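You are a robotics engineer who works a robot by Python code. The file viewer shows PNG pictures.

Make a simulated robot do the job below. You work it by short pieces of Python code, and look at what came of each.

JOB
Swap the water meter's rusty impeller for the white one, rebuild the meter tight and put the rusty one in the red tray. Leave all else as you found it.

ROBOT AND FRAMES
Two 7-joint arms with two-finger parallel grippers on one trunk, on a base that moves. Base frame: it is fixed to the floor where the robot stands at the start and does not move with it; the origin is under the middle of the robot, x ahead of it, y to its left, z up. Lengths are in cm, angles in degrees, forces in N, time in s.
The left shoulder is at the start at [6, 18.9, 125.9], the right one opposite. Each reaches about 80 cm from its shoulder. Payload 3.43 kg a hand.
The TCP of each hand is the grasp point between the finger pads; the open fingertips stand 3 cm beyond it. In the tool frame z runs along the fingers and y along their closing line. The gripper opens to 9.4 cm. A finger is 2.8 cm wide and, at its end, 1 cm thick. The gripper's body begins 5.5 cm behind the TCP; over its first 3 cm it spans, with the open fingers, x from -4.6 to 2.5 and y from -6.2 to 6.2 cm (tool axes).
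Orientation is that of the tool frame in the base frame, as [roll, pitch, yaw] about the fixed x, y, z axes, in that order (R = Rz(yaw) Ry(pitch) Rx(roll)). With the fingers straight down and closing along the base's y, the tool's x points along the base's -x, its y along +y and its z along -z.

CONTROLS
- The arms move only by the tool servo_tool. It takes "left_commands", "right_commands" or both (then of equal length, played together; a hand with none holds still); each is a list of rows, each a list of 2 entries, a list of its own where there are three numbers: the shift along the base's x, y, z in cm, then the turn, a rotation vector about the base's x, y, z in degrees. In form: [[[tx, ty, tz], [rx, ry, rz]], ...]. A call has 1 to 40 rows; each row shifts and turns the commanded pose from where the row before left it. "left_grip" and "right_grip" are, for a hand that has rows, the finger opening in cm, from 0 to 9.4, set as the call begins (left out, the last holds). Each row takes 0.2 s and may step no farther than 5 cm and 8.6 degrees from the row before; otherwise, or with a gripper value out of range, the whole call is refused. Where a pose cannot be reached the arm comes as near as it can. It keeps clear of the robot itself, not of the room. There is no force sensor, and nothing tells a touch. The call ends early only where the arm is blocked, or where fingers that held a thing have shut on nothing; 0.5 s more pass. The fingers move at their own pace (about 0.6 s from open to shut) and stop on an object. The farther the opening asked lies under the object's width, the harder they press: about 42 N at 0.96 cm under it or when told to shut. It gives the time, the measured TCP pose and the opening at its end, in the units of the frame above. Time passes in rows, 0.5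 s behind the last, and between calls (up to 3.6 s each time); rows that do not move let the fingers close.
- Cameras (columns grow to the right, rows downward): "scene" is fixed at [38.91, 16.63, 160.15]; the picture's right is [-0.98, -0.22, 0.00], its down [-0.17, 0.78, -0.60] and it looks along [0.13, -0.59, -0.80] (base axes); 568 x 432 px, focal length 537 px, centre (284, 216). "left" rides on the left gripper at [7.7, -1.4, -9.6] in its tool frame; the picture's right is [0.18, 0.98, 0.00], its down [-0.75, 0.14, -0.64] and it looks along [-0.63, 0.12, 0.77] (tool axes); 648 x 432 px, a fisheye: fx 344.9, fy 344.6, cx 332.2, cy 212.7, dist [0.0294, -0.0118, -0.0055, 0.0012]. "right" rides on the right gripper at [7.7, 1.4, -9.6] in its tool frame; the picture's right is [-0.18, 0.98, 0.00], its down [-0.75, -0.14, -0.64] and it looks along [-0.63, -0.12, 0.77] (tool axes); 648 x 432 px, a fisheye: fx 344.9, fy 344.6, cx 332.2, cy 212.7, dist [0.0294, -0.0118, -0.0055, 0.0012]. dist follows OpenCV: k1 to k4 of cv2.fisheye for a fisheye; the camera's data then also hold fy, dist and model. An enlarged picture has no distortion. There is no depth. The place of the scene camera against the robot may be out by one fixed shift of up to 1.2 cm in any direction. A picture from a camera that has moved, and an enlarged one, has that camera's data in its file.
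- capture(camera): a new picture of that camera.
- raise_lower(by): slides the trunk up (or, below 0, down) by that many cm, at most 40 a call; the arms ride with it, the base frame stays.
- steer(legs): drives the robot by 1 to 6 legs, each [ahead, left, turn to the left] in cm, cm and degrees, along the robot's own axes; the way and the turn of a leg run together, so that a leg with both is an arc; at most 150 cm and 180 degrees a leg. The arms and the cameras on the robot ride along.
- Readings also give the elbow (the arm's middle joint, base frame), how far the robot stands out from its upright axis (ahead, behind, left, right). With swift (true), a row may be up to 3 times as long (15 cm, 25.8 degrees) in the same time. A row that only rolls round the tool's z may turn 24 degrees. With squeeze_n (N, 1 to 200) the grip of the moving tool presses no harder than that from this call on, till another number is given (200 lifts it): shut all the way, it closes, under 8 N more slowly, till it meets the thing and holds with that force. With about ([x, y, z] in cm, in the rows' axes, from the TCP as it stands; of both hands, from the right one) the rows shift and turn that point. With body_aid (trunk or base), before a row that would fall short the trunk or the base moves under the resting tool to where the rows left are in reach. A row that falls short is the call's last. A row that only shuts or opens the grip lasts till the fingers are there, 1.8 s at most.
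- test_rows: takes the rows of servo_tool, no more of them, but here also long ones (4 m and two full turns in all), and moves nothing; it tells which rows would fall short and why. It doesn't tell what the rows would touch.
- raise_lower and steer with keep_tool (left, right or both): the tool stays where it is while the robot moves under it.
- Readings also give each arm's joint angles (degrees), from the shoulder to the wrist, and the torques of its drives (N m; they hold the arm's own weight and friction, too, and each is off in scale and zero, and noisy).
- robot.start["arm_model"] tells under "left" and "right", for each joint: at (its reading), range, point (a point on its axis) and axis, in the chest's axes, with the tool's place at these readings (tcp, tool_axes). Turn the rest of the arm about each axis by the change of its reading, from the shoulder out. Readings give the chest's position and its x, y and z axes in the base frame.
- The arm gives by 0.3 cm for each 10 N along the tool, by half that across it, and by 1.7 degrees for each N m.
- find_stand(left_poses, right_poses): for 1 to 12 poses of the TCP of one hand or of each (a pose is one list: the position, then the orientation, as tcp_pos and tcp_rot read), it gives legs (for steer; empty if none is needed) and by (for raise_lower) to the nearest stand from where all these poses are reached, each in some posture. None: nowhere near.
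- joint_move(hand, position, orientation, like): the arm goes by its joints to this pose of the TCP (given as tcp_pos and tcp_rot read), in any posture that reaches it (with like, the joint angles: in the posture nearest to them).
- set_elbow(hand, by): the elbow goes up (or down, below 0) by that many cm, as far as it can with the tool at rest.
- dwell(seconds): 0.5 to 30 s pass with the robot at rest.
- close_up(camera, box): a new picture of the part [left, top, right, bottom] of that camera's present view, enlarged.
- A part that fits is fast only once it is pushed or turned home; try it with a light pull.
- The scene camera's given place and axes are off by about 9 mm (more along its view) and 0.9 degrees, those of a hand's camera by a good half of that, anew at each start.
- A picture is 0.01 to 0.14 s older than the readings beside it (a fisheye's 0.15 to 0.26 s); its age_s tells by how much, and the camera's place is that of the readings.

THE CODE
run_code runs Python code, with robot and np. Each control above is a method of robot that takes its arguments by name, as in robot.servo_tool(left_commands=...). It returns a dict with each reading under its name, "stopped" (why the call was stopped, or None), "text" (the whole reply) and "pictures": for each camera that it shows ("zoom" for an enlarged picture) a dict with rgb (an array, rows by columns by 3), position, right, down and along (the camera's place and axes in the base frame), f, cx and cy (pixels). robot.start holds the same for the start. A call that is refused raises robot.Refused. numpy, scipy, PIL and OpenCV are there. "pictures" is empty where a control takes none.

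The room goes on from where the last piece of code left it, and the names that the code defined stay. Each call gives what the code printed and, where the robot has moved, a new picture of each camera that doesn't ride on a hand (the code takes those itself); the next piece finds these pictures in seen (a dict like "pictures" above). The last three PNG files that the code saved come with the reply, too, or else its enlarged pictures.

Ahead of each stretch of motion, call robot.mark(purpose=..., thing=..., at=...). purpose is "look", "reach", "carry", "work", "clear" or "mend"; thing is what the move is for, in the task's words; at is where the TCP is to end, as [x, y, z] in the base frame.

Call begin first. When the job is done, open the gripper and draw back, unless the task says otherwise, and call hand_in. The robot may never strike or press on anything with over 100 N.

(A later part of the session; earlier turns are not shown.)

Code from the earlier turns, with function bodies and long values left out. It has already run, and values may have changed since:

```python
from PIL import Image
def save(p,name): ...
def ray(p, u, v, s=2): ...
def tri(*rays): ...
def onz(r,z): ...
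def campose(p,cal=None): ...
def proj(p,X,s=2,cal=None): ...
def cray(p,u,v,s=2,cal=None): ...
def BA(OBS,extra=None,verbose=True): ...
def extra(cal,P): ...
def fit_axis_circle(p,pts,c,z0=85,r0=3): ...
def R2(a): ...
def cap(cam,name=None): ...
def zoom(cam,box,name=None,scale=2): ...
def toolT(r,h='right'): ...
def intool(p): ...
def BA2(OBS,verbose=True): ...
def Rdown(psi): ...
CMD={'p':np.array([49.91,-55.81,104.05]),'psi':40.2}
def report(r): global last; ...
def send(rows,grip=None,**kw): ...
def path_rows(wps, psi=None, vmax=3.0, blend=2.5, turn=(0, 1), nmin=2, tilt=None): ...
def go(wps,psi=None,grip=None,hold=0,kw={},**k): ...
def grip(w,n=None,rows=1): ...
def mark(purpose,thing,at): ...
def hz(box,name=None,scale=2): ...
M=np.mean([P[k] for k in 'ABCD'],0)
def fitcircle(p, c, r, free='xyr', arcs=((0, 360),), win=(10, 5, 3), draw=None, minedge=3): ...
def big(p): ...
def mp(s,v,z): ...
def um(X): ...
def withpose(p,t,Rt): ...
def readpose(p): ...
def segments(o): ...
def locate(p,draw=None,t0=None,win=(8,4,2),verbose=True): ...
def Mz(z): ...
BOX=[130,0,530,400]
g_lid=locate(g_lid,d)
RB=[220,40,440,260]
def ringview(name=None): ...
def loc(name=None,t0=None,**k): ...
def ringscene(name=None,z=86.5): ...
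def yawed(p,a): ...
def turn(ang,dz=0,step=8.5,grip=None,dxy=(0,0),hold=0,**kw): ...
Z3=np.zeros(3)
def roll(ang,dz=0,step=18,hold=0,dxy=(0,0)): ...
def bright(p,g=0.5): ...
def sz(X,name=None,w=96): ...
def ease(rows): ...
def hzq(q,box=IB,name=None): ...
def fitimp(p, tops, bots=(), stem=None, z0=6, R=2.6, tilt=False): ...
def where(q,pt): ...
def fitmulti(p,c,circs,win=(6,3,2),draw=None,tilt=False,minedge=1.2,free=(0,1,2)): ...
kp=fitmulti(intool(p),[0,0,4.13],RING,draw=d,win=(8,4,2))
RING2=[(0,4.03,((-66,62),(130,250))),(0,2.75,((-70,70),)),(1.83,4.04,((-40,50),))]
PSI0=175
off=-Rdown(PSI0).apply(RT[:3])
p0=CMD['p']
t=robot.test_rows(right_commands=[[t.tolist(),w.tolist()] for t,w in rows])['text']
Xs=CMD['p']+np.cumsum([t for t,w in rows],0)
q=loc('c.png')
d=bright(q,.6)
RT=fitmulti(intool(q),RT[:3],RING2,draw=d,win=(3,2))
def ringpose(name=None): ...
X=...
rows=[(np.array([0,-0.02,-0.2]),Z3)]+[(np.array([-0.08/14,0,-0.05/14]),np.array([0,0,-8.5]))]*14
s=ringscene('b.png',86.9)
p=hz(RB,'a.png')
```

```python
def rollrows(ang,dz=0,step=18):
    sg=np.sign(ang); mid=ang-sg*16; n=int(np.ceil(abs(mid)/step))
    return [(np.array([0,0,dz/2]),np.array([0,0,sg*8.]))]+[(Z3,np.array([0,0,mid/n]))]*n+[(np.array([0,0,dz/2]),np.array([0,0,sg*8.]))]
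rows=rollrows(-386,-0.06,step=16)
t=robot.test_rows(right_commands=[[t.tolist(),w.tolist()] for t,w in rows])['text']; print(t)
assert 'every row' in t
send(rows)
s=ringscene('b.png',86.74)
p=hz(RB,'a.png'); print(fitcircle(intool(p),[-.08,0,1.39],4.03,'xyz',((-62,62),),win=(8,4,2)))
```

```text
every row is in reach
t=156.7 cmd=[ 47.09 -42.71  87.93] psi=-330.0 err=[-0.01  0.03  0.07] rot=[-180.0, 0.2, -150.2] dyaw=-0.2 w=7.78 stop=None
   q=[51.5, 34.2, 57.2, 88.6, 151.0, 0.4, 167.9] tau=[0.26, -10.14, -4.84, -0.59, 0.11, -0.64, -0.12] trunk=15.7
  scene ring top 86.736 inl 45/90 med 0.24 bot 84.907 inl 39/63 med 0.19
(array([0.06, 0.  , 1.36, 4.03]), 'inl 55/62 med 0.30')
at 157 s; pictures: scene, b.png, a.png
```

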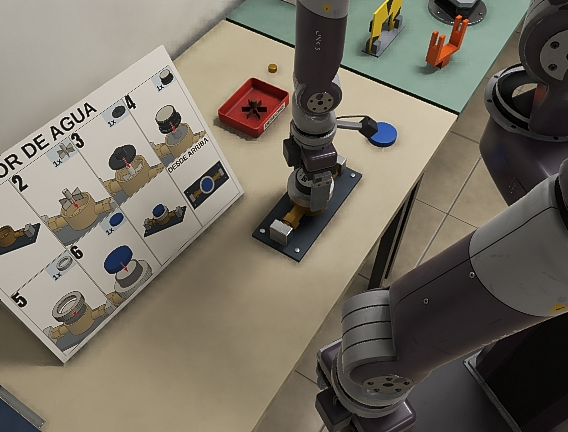

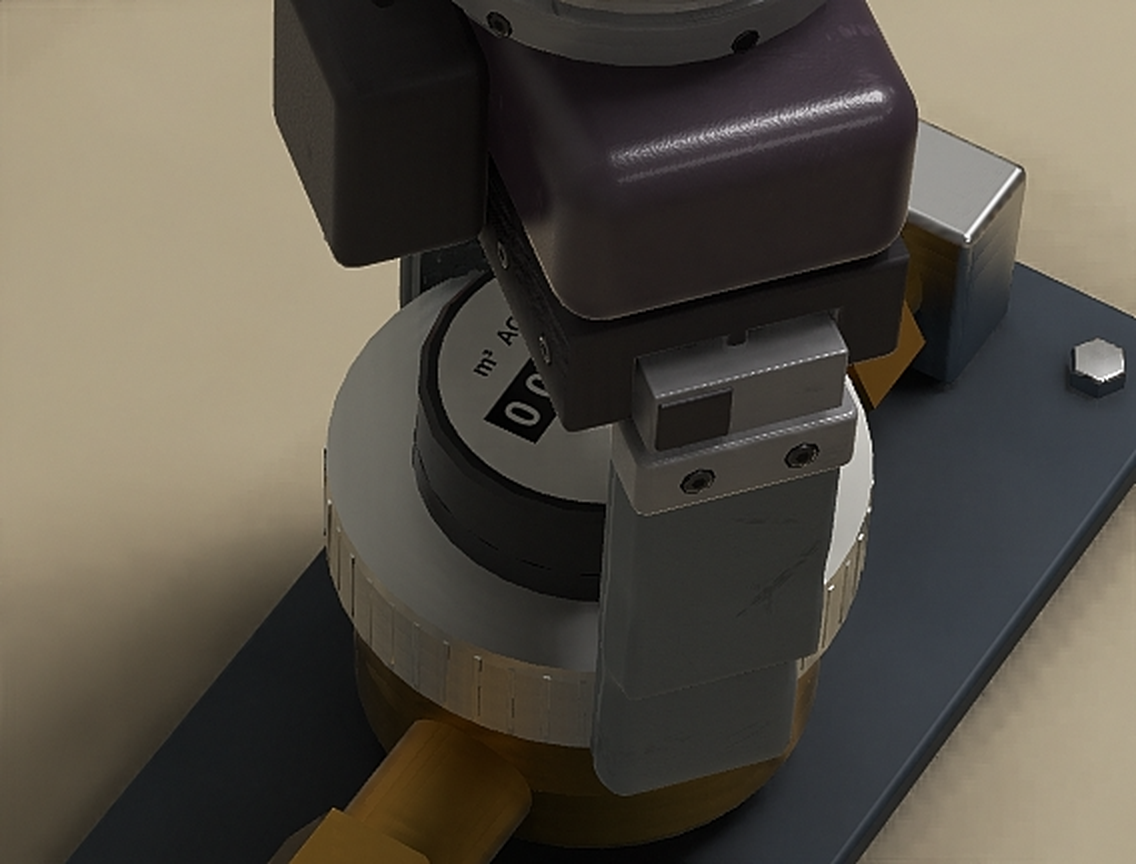

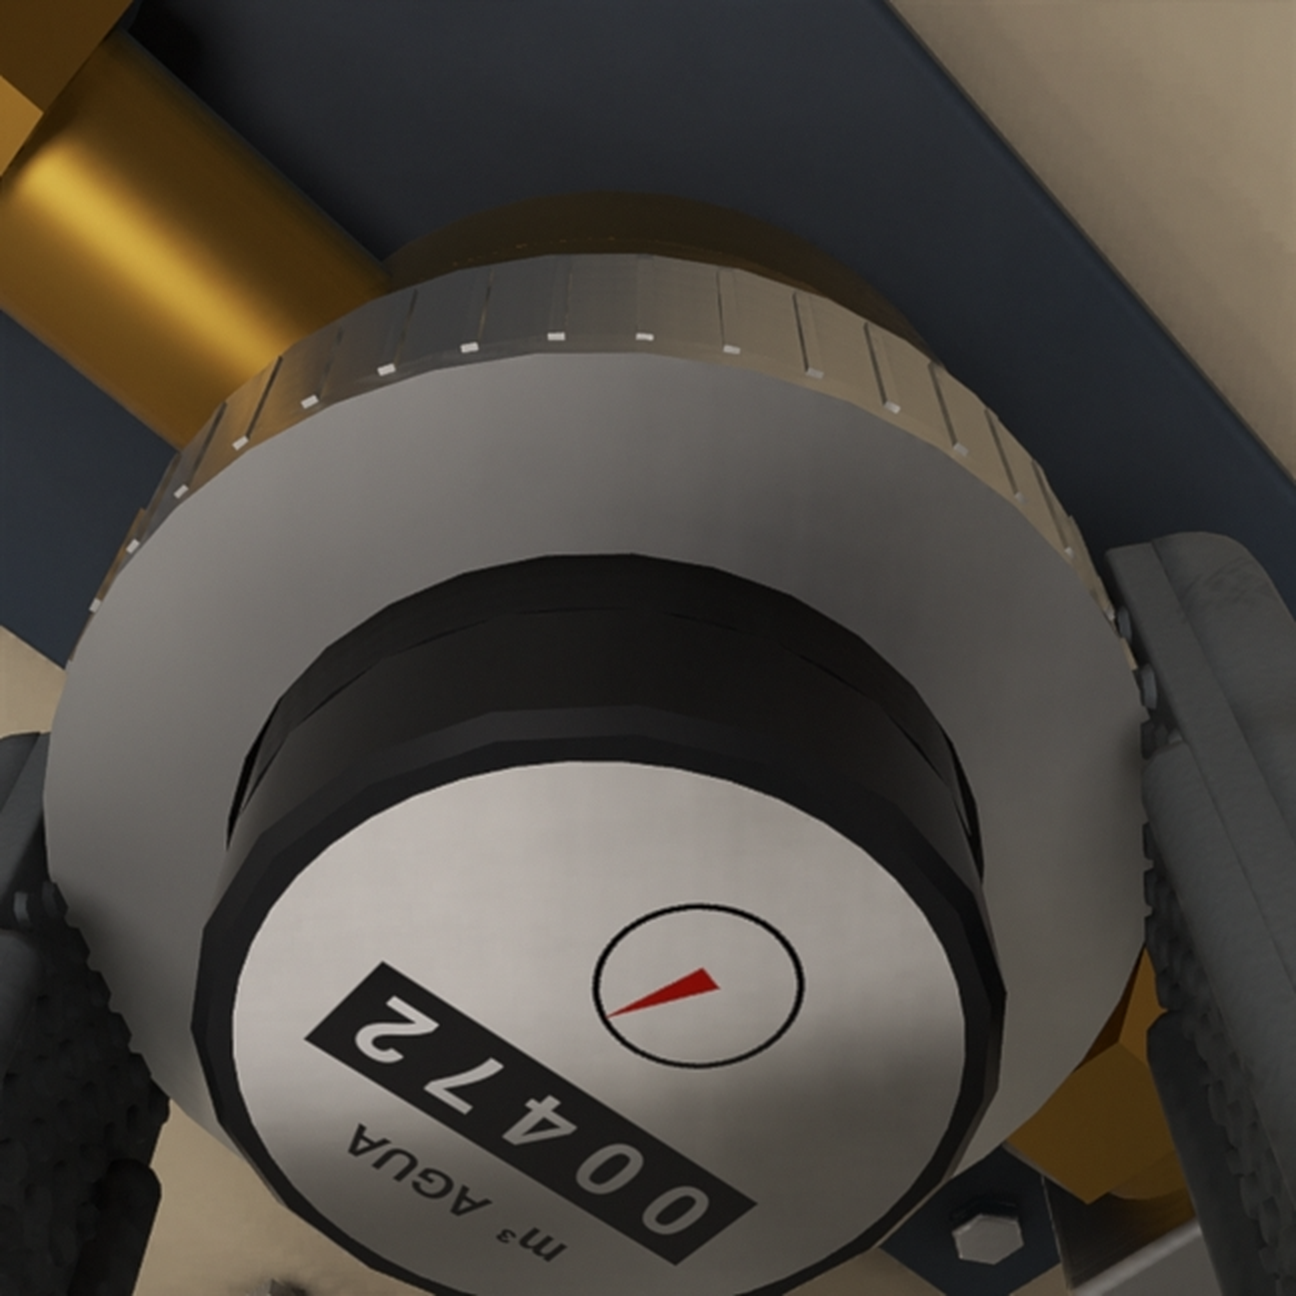

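```python
rows=[(np.array([0,0,0.08]),Z3),(Z3,Z3)]+[(Z3,np.array([0,0,23.7]))]*27
t=robot.test_rows(right_commands=[[t.tolist(),w.tolist()] for t,w in rows])['text']; print(t)
assert 'every row' in t
r=send(rows,9.4); assert r['stopped'] is None
grip(0,200)
g4=hz(RB,'a.png'); print(fitcircle(intool(g4),[0,0,1.3],4.03,'xyz',((-62,62),),win=(8,4,2)))
s=ringscene(None,86.74)
r1=rollrows(-560,0,step=18); k=len(r1)//2
rows=r1[:k]+r1[k:]; rows[0]=(np.array([0,0,-0.12]),rows[0][1]); rows[-1]=(np.array([0,0,-0.11]),rows[-1][1])
send(rows)
s=ringscene('c.png',86.5)
p=hz(RB,'b.png'); print(fitcircle(intool(p),[0,0,1.3],4.03,'xyz',((-62,62),),win=(8,4,2)))
```

```text
every row is in reach
t=163.2 cmd=[ 47.09 -42.71  88.01] psi=309.9 err=[-0.03  0.06  0.01] rot=[-180.0, 0.1, 130.2] dyaw=0.3 w=9.39 stop=None
   q=[51.1, 34.6, 55.0, 91.0, -165.3, 0.8, -155.7] tau=[-1.34, -10.48, -6.7, -1.22, 0.04, -0.16, -0.1] trunk=15.7
t=164.1 cmd=[ 47.09 -42.71  88.01] psi=309.9 err=[ 0.    0.1  -0.04] rot=[-179.8, 0.2, 129.9] dyaw=-0.0 w=8.01 stop=None
   q=[51.2, 34.8, 54.8, 91.1, -165.1, 0.7, -155.9] tau=[-0.78, -11.56, -8.82, -1.74, -0.03, 0.17, -0.14] trunk=15.7
(array([-0.06, -0.  ,  1.39,  4.03]), 'inl 59/62 med 0.18')
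  scene ring top 86.73 inl 62/90 med 0.21 bot 84.901 inl 53/63 med 0.20
t=171.1 cmd=[ 47.09 -42.71  87.78] psi=-250.1 err=[ 0.04 -0.09  0.11] rot=[-179.9, 0.0, -70.6] dyaw=-0.5 w=8.01 stop=None
   q=[51.6, 33.7, 57.9, 88.2, 116.4, 0.0, 122.8] tau=[-0.25, -9.13, -5.24, -0.18, 0.23, -1.33, 0.05] trunk=15.7
  scene ring top 86.496 inl 69/90 med 0.22 bot 84.667 inl 63/63 med 0.20
(array([-0.05,  0.  ,  1.4 ,  4.03]), 'inl 56/62 med 0.21')
at 171 s; pictures: scene, a.png, c.png, b.png
```

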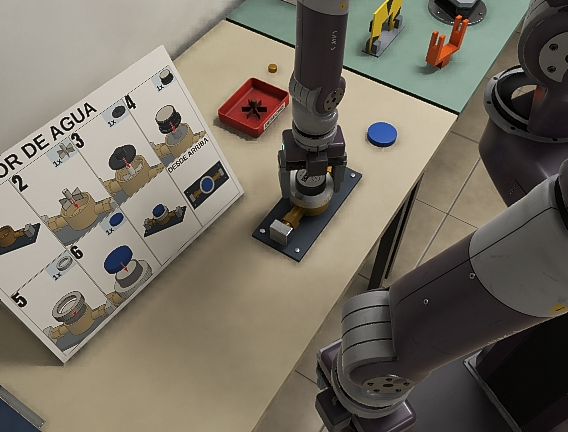

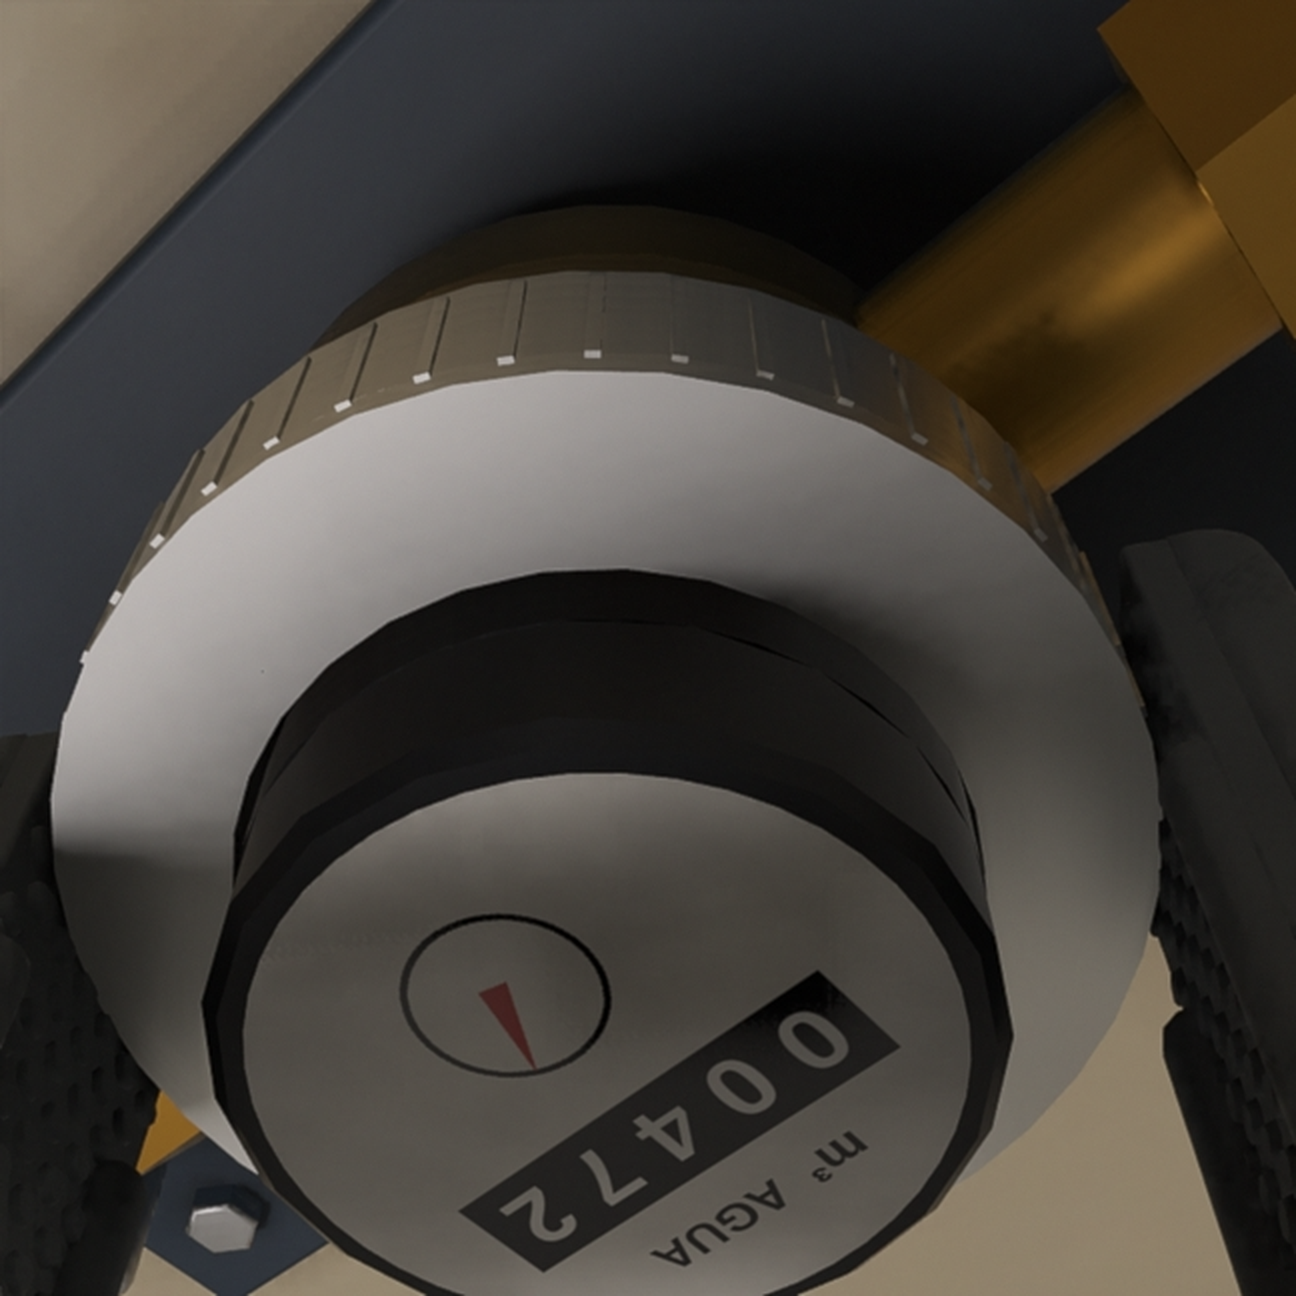

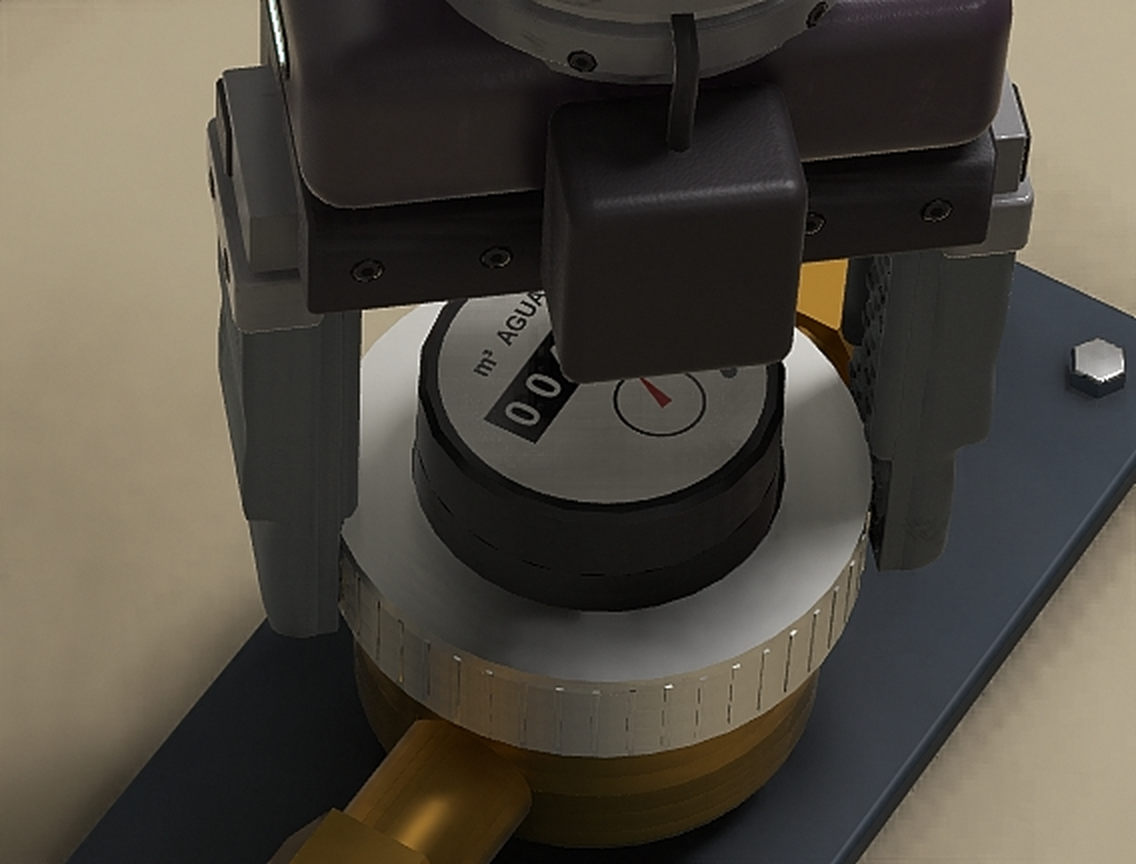

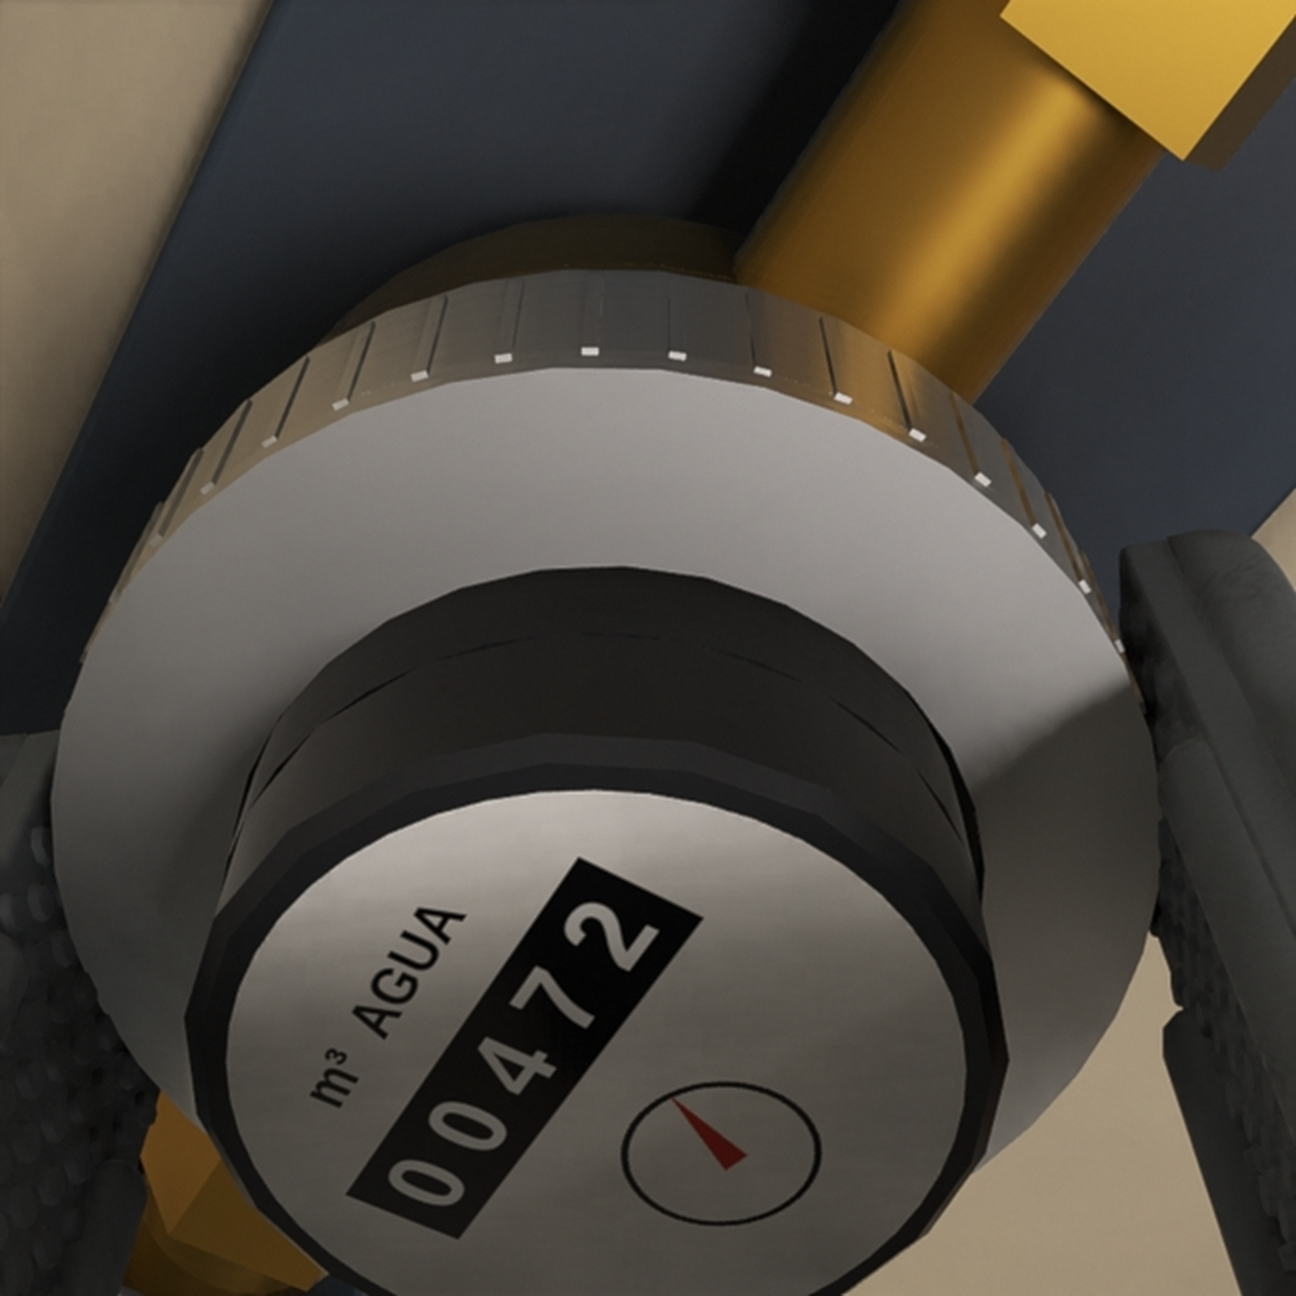

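```python
r=turn(-18,0,step=4.5)
s=ringscene('c.png',86.49)
p=hz(RB,'b.png')
```

```text
t=172.2 cmd=[ 47.09 -42.71  87.78] psi=-268.1 err=[ 0.03 -0.09  0.1 ] rot=[-179.9, -0.1, -88.1] dyaw=-0.0 w=8.01 stop=None
   q=[51.4, 33.5, 58.2, 88.1, 125.3, -0.1, 131.5] tau=[-1.12, -8.77, -4.47, 0.47, 0.44, -0.76, 0.19] trunk=15.7
  scene ring top 86.493 inl 78/90 med 0.20 bot 84.659 inl 63/63 med 0.19
at 172 s; pictures: scene, c.png, b.png
```

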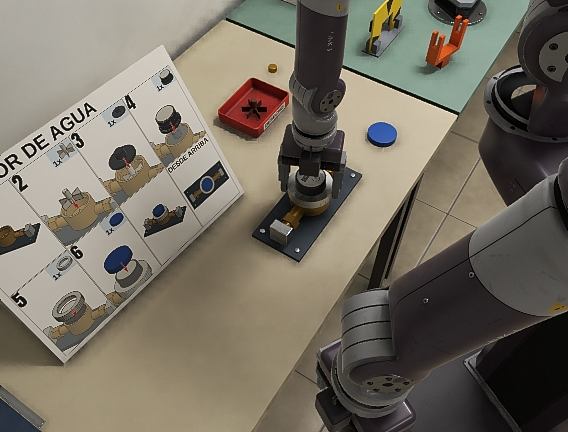

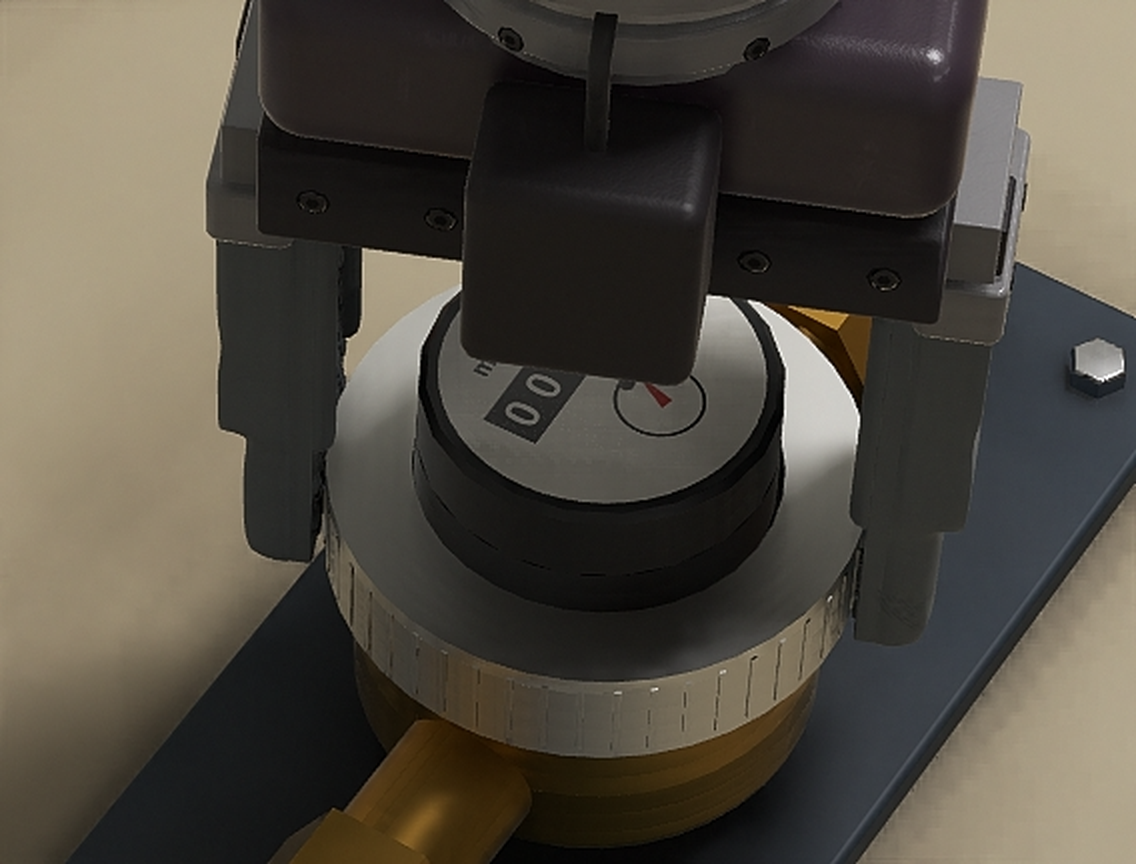

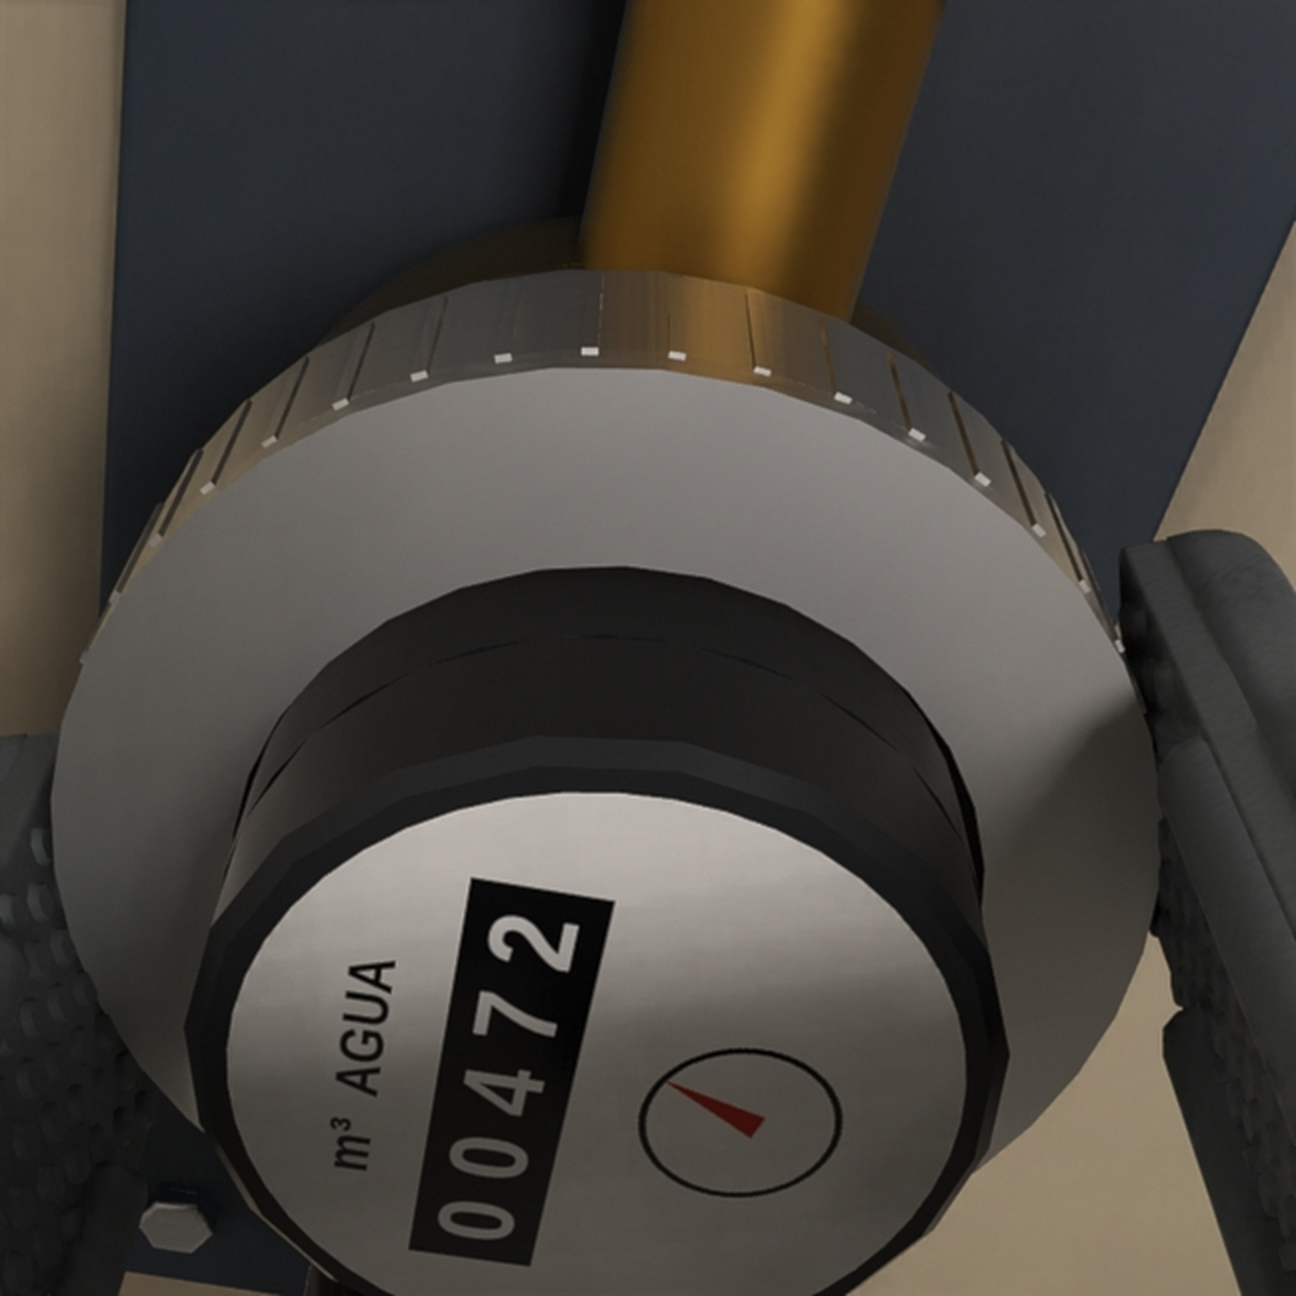

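```python
def knurl(p):
    # angle of the knurl marks in the tool frame (mod 7.5 deg)
    g=np.asarray(p['rgb'],float).mean(2)[170:182,272:316]; w=np.clip(g-0.75*g.max(),0,None); return float((w.sum(0)*np.arange(272,316)).sum()/w.sum())
k0=knurl(p); print(k0)
for i in range(4):
    r=turn(-5,0,step=2.5)
    p=hz(RB,'b.png'); k=knurl(p); lag=(r['right_tcp_rot'][2]-180-CMD['psi']+180)%360-180
    tq=(r['right_joint torques'][4]+r['right_joint torques'][6]+0.2)/2
    print('   torque',round(tq,2),'lag',round(lag,1),'knurl px',round(k-k0,1))
    if tq>0.9 or lag>1.5 or abs(k-k0)>5 or r['stopped']: break
s=ringscene('c.png',86.49)
```

```text
294.4765850144092
t=173.2 cmd=[ 47.09 -42.71  87.78] psi=-273.1 err=[-0.17  0.01  0.05] rot=[-179.9, -0.1, -92.4] dyaw=0.7 w=7.95 stop=None
   q=[51.3, 33.8, 57.8, 88.3, 127.5, -0.1, 133.8] tau=[0.23, -8.68, -4.5, -0.25, 0.74, -0.99, 0.51] trunk=15.7
   torque 0.72 lag 0.7 knurl px 0.3
t=173.8 cmd=[ 47.09 -42.71  87.78] psi=-278.1 err=[-0.08 -0.01  0.01] rot=[179.9, 0.0, -97.8] dyaw=0.3 w=7.88 stop=None
   q=[51.5, 33.9, 57.8, 88.3, 130.2, 0.1, 136.4] tau=[-0.13, -9.49, -4.52, 0.26, 0.36, -0.69, 0.14] trunk=15.7
   torque 0.35 lag 0.3 knurl px 3.9
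t=174.6 cmd=[ 47.09 -42.71  87.78] psi=-283.1 err=[-0.08 -0.    0.01] rot=[180.0, 0.0, -99.5] dyaw=3.6 w=7.82 stop=None
   q=[51.3, 33.6, 58.1, 88.2, 131.1, 0.0, 137.2] tau=[0.33, -10.16, -4.87, 0.01, 2.38, -0.45, 1.89] trunk=15.7
   torque 2.23 lag 3.6 knurl px -16.8
  scene ring top 86.496 inl 68/90 med 0.18 bot 84.659 inl 61/63 med 0.19
at 175 s; pictures: scene, b.png, c.png
```

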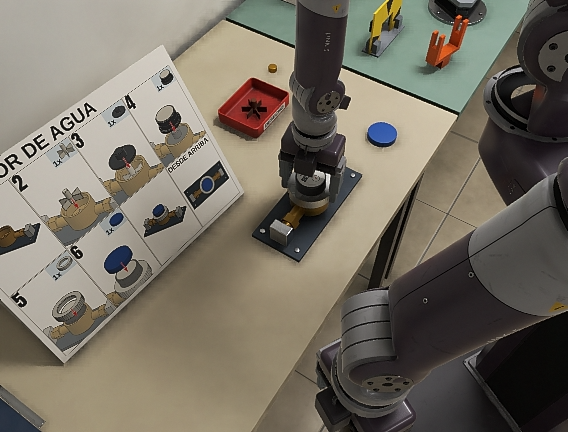

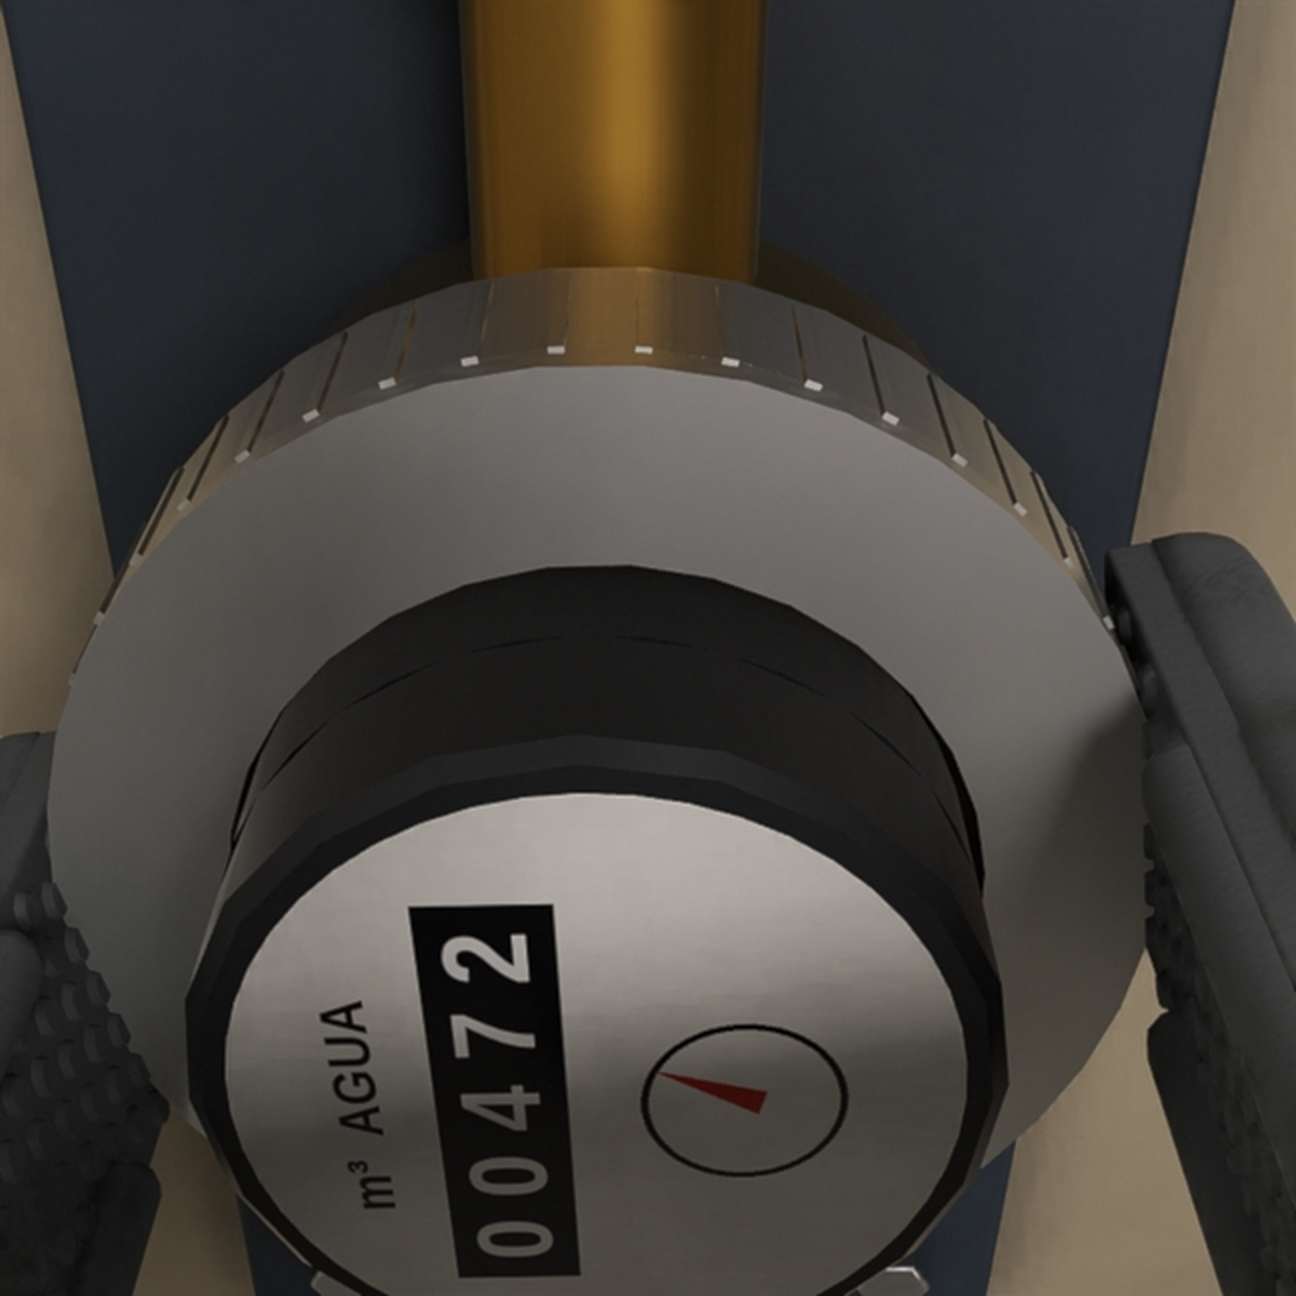

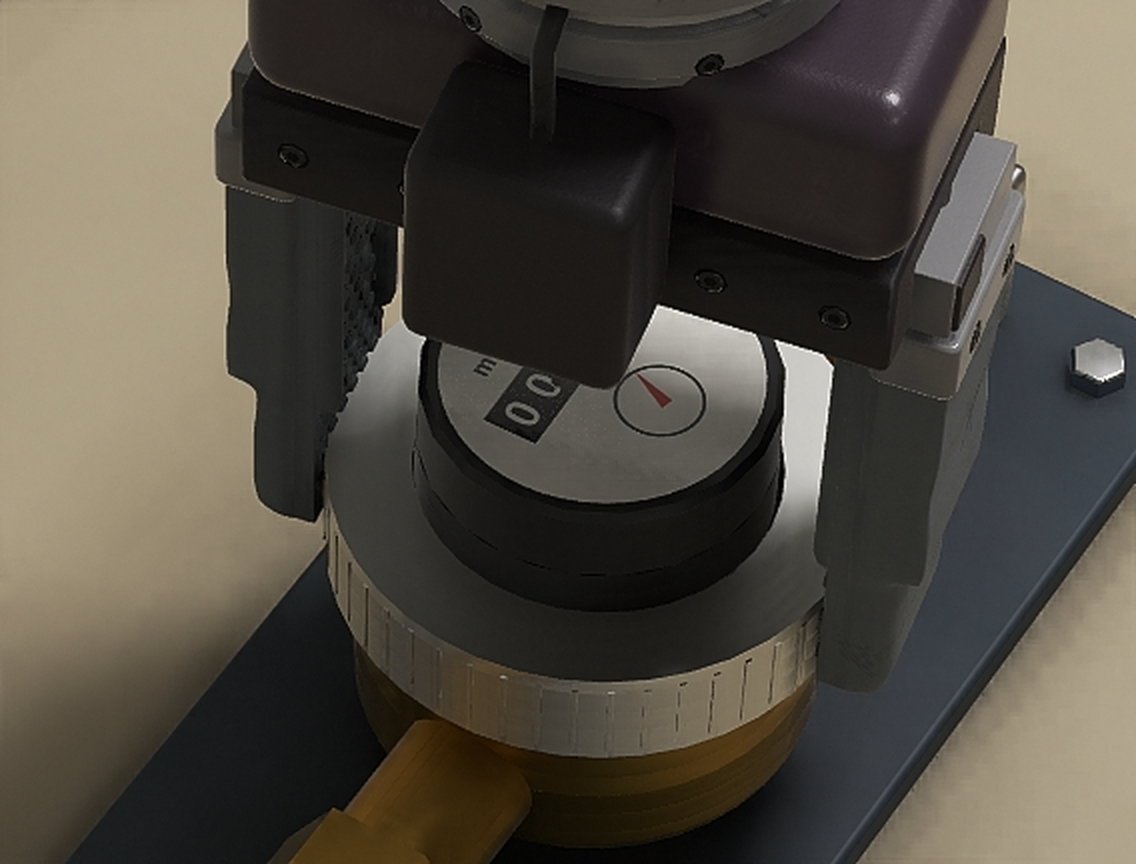

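```python
send([(np.array([0,0,0.22]),np.array([0,0,2.0])),(np.array([0,0,0.22]),Z3)])
s=ringscene(None,86.49)
zb_=fitcircle(s,Mz(84.66),4.04,'z',((35,160),),win=(6,3,2))[0][2]; assert abs(zb_-84.66)<0.03
CMD['p']=CMD['p']+[-0.04,0.02,0.05]
mark('clear',"water meter's ring",Mz(93.5))
grip(9.4)
p0=CMD['p']; LP=np.array([35.92,-63.02,83.3])
rows=ease(path_rows([[p0[0],p0[1],95.5],[LP[0],LP[1],92.5],[LP[0],LP[1],85.6]],-175,blend=3,turn=(.08,.96)))
t=robot.test_rows(right_commands=[[t.tolist(),w.tolist()] for t,w in rows])['text']; print(t)
Xs=CMD['p']+np.cumsum([t for t,w in rows],0); print(np.c_[np.linalg.norm(Xs[:,:2]-M[:2],axis=1),Xs[:,2]-3].T)
assert 'every row' in t
mark('reach',"water meter's blue lid",LP)
send(rows)
p=hz(BOX); d=bright(p,.8); print(readpose(p)[0])
LID=[(0.06,2.96,((125,265),)),(1.2,2.98,((-50,60),))]
print('ref',fitmulti(intool(g_lid),[0,0,2.05],LID,win=(4,2)))
kp=fitmulti(intool(p),[0,0,4.35],LID,draw=d,win=(8,4,2))
Image.fromarray(d).save('a.png')
s_reg4=zoom('scene',[260,145,356,217],'b.png'); print('dial',fitcircle(s_reg4,Mz(88.57),2.39,'xy',win=(6,3,2))); ringscene();
```

```text
t=175.2 cmd=[ 47.09 -42.71  88.22] psi=-281.1 err=[-0.08 -0.   -0.43] rot=[180.0, 0.0, -99.5] dyaw=1.6 w=7.81 stop=None
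   q=[51.3, 33.1, 58.6, 88.1, 131.1, 0.0, 137.3] tau=[0.25, -13.7, -8.08, -0.42, 1.25, -0.2, 0.97] trunk=15.7
  scene ring top 86.496 inl 67/90 med 0.20 bot 84.661 inl 61/63 med 0.20
t=176.0 cmd=[ 47.05 -42.69  88.27] psi=-281.1 err=[ 0.03  0.11 -0.14] rot=[179.9, -0.1, -101.5] dyaw=-0.4 w=9.39 stop=None
   q=[51.3, 33.5, 56.9, 89.6, 132.1, 0.0, 138.2] tau=[-0.87, -11.76, -6.07, -0.87, 0.07, -0.25, -0.1] trunk=15.7
every row is in reach
[[ 0.01  0.01  0.02  1.13  3.44  5.77  8.09 10.42 12.75 15.08 17.41 19.74 21.96 23.11 23.17 23.17 23.17 23.17 23.17]
 [85.86 87.62 89.97 91.91 92.05 91.75 91.45 91.15 90.85 90.55 90.25 89.94 89.26 87.29 84.95 83.19 82.72 82.62 82.6 ]]
t=180.0 cmd=[ 35.92 -63.02  85.6 ] psi=-175.0 err=[-0.03  0.03 -0.04] rot=[-179.7, 0.1, 4.7] dyaw=-0.3 w=9.39 stop=None
   q=[97.4, 46.3, 44.9, 89.0, 56.0, 0.1, 62.0] tau=[-1.16, -12.4, -6.24, -1.24, 0.08, -0.29, -0.14] trunk=15.7
[ 35.88 -62.98  85.65]
  fit [0.054, 0.003, 2.039, 0.0, 0.0] inl 109/125 med 0.18
ref [0.05 0.   2.04 0.   0.  ]
  fit [-0.052, 0.162, 4.389, 0.0, 0.0] inl 125/125 med 0.09
dial (array([ 47.07, -42.69,  88.57,   2.39]), 'inl 180/180 med 0.00')
  scene ring top 86.49 inl 87/90 med 0.20 bot 84.659 inl 63/63 med 0.19
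at 180 s; pictures: scene, a.png, b.png
```

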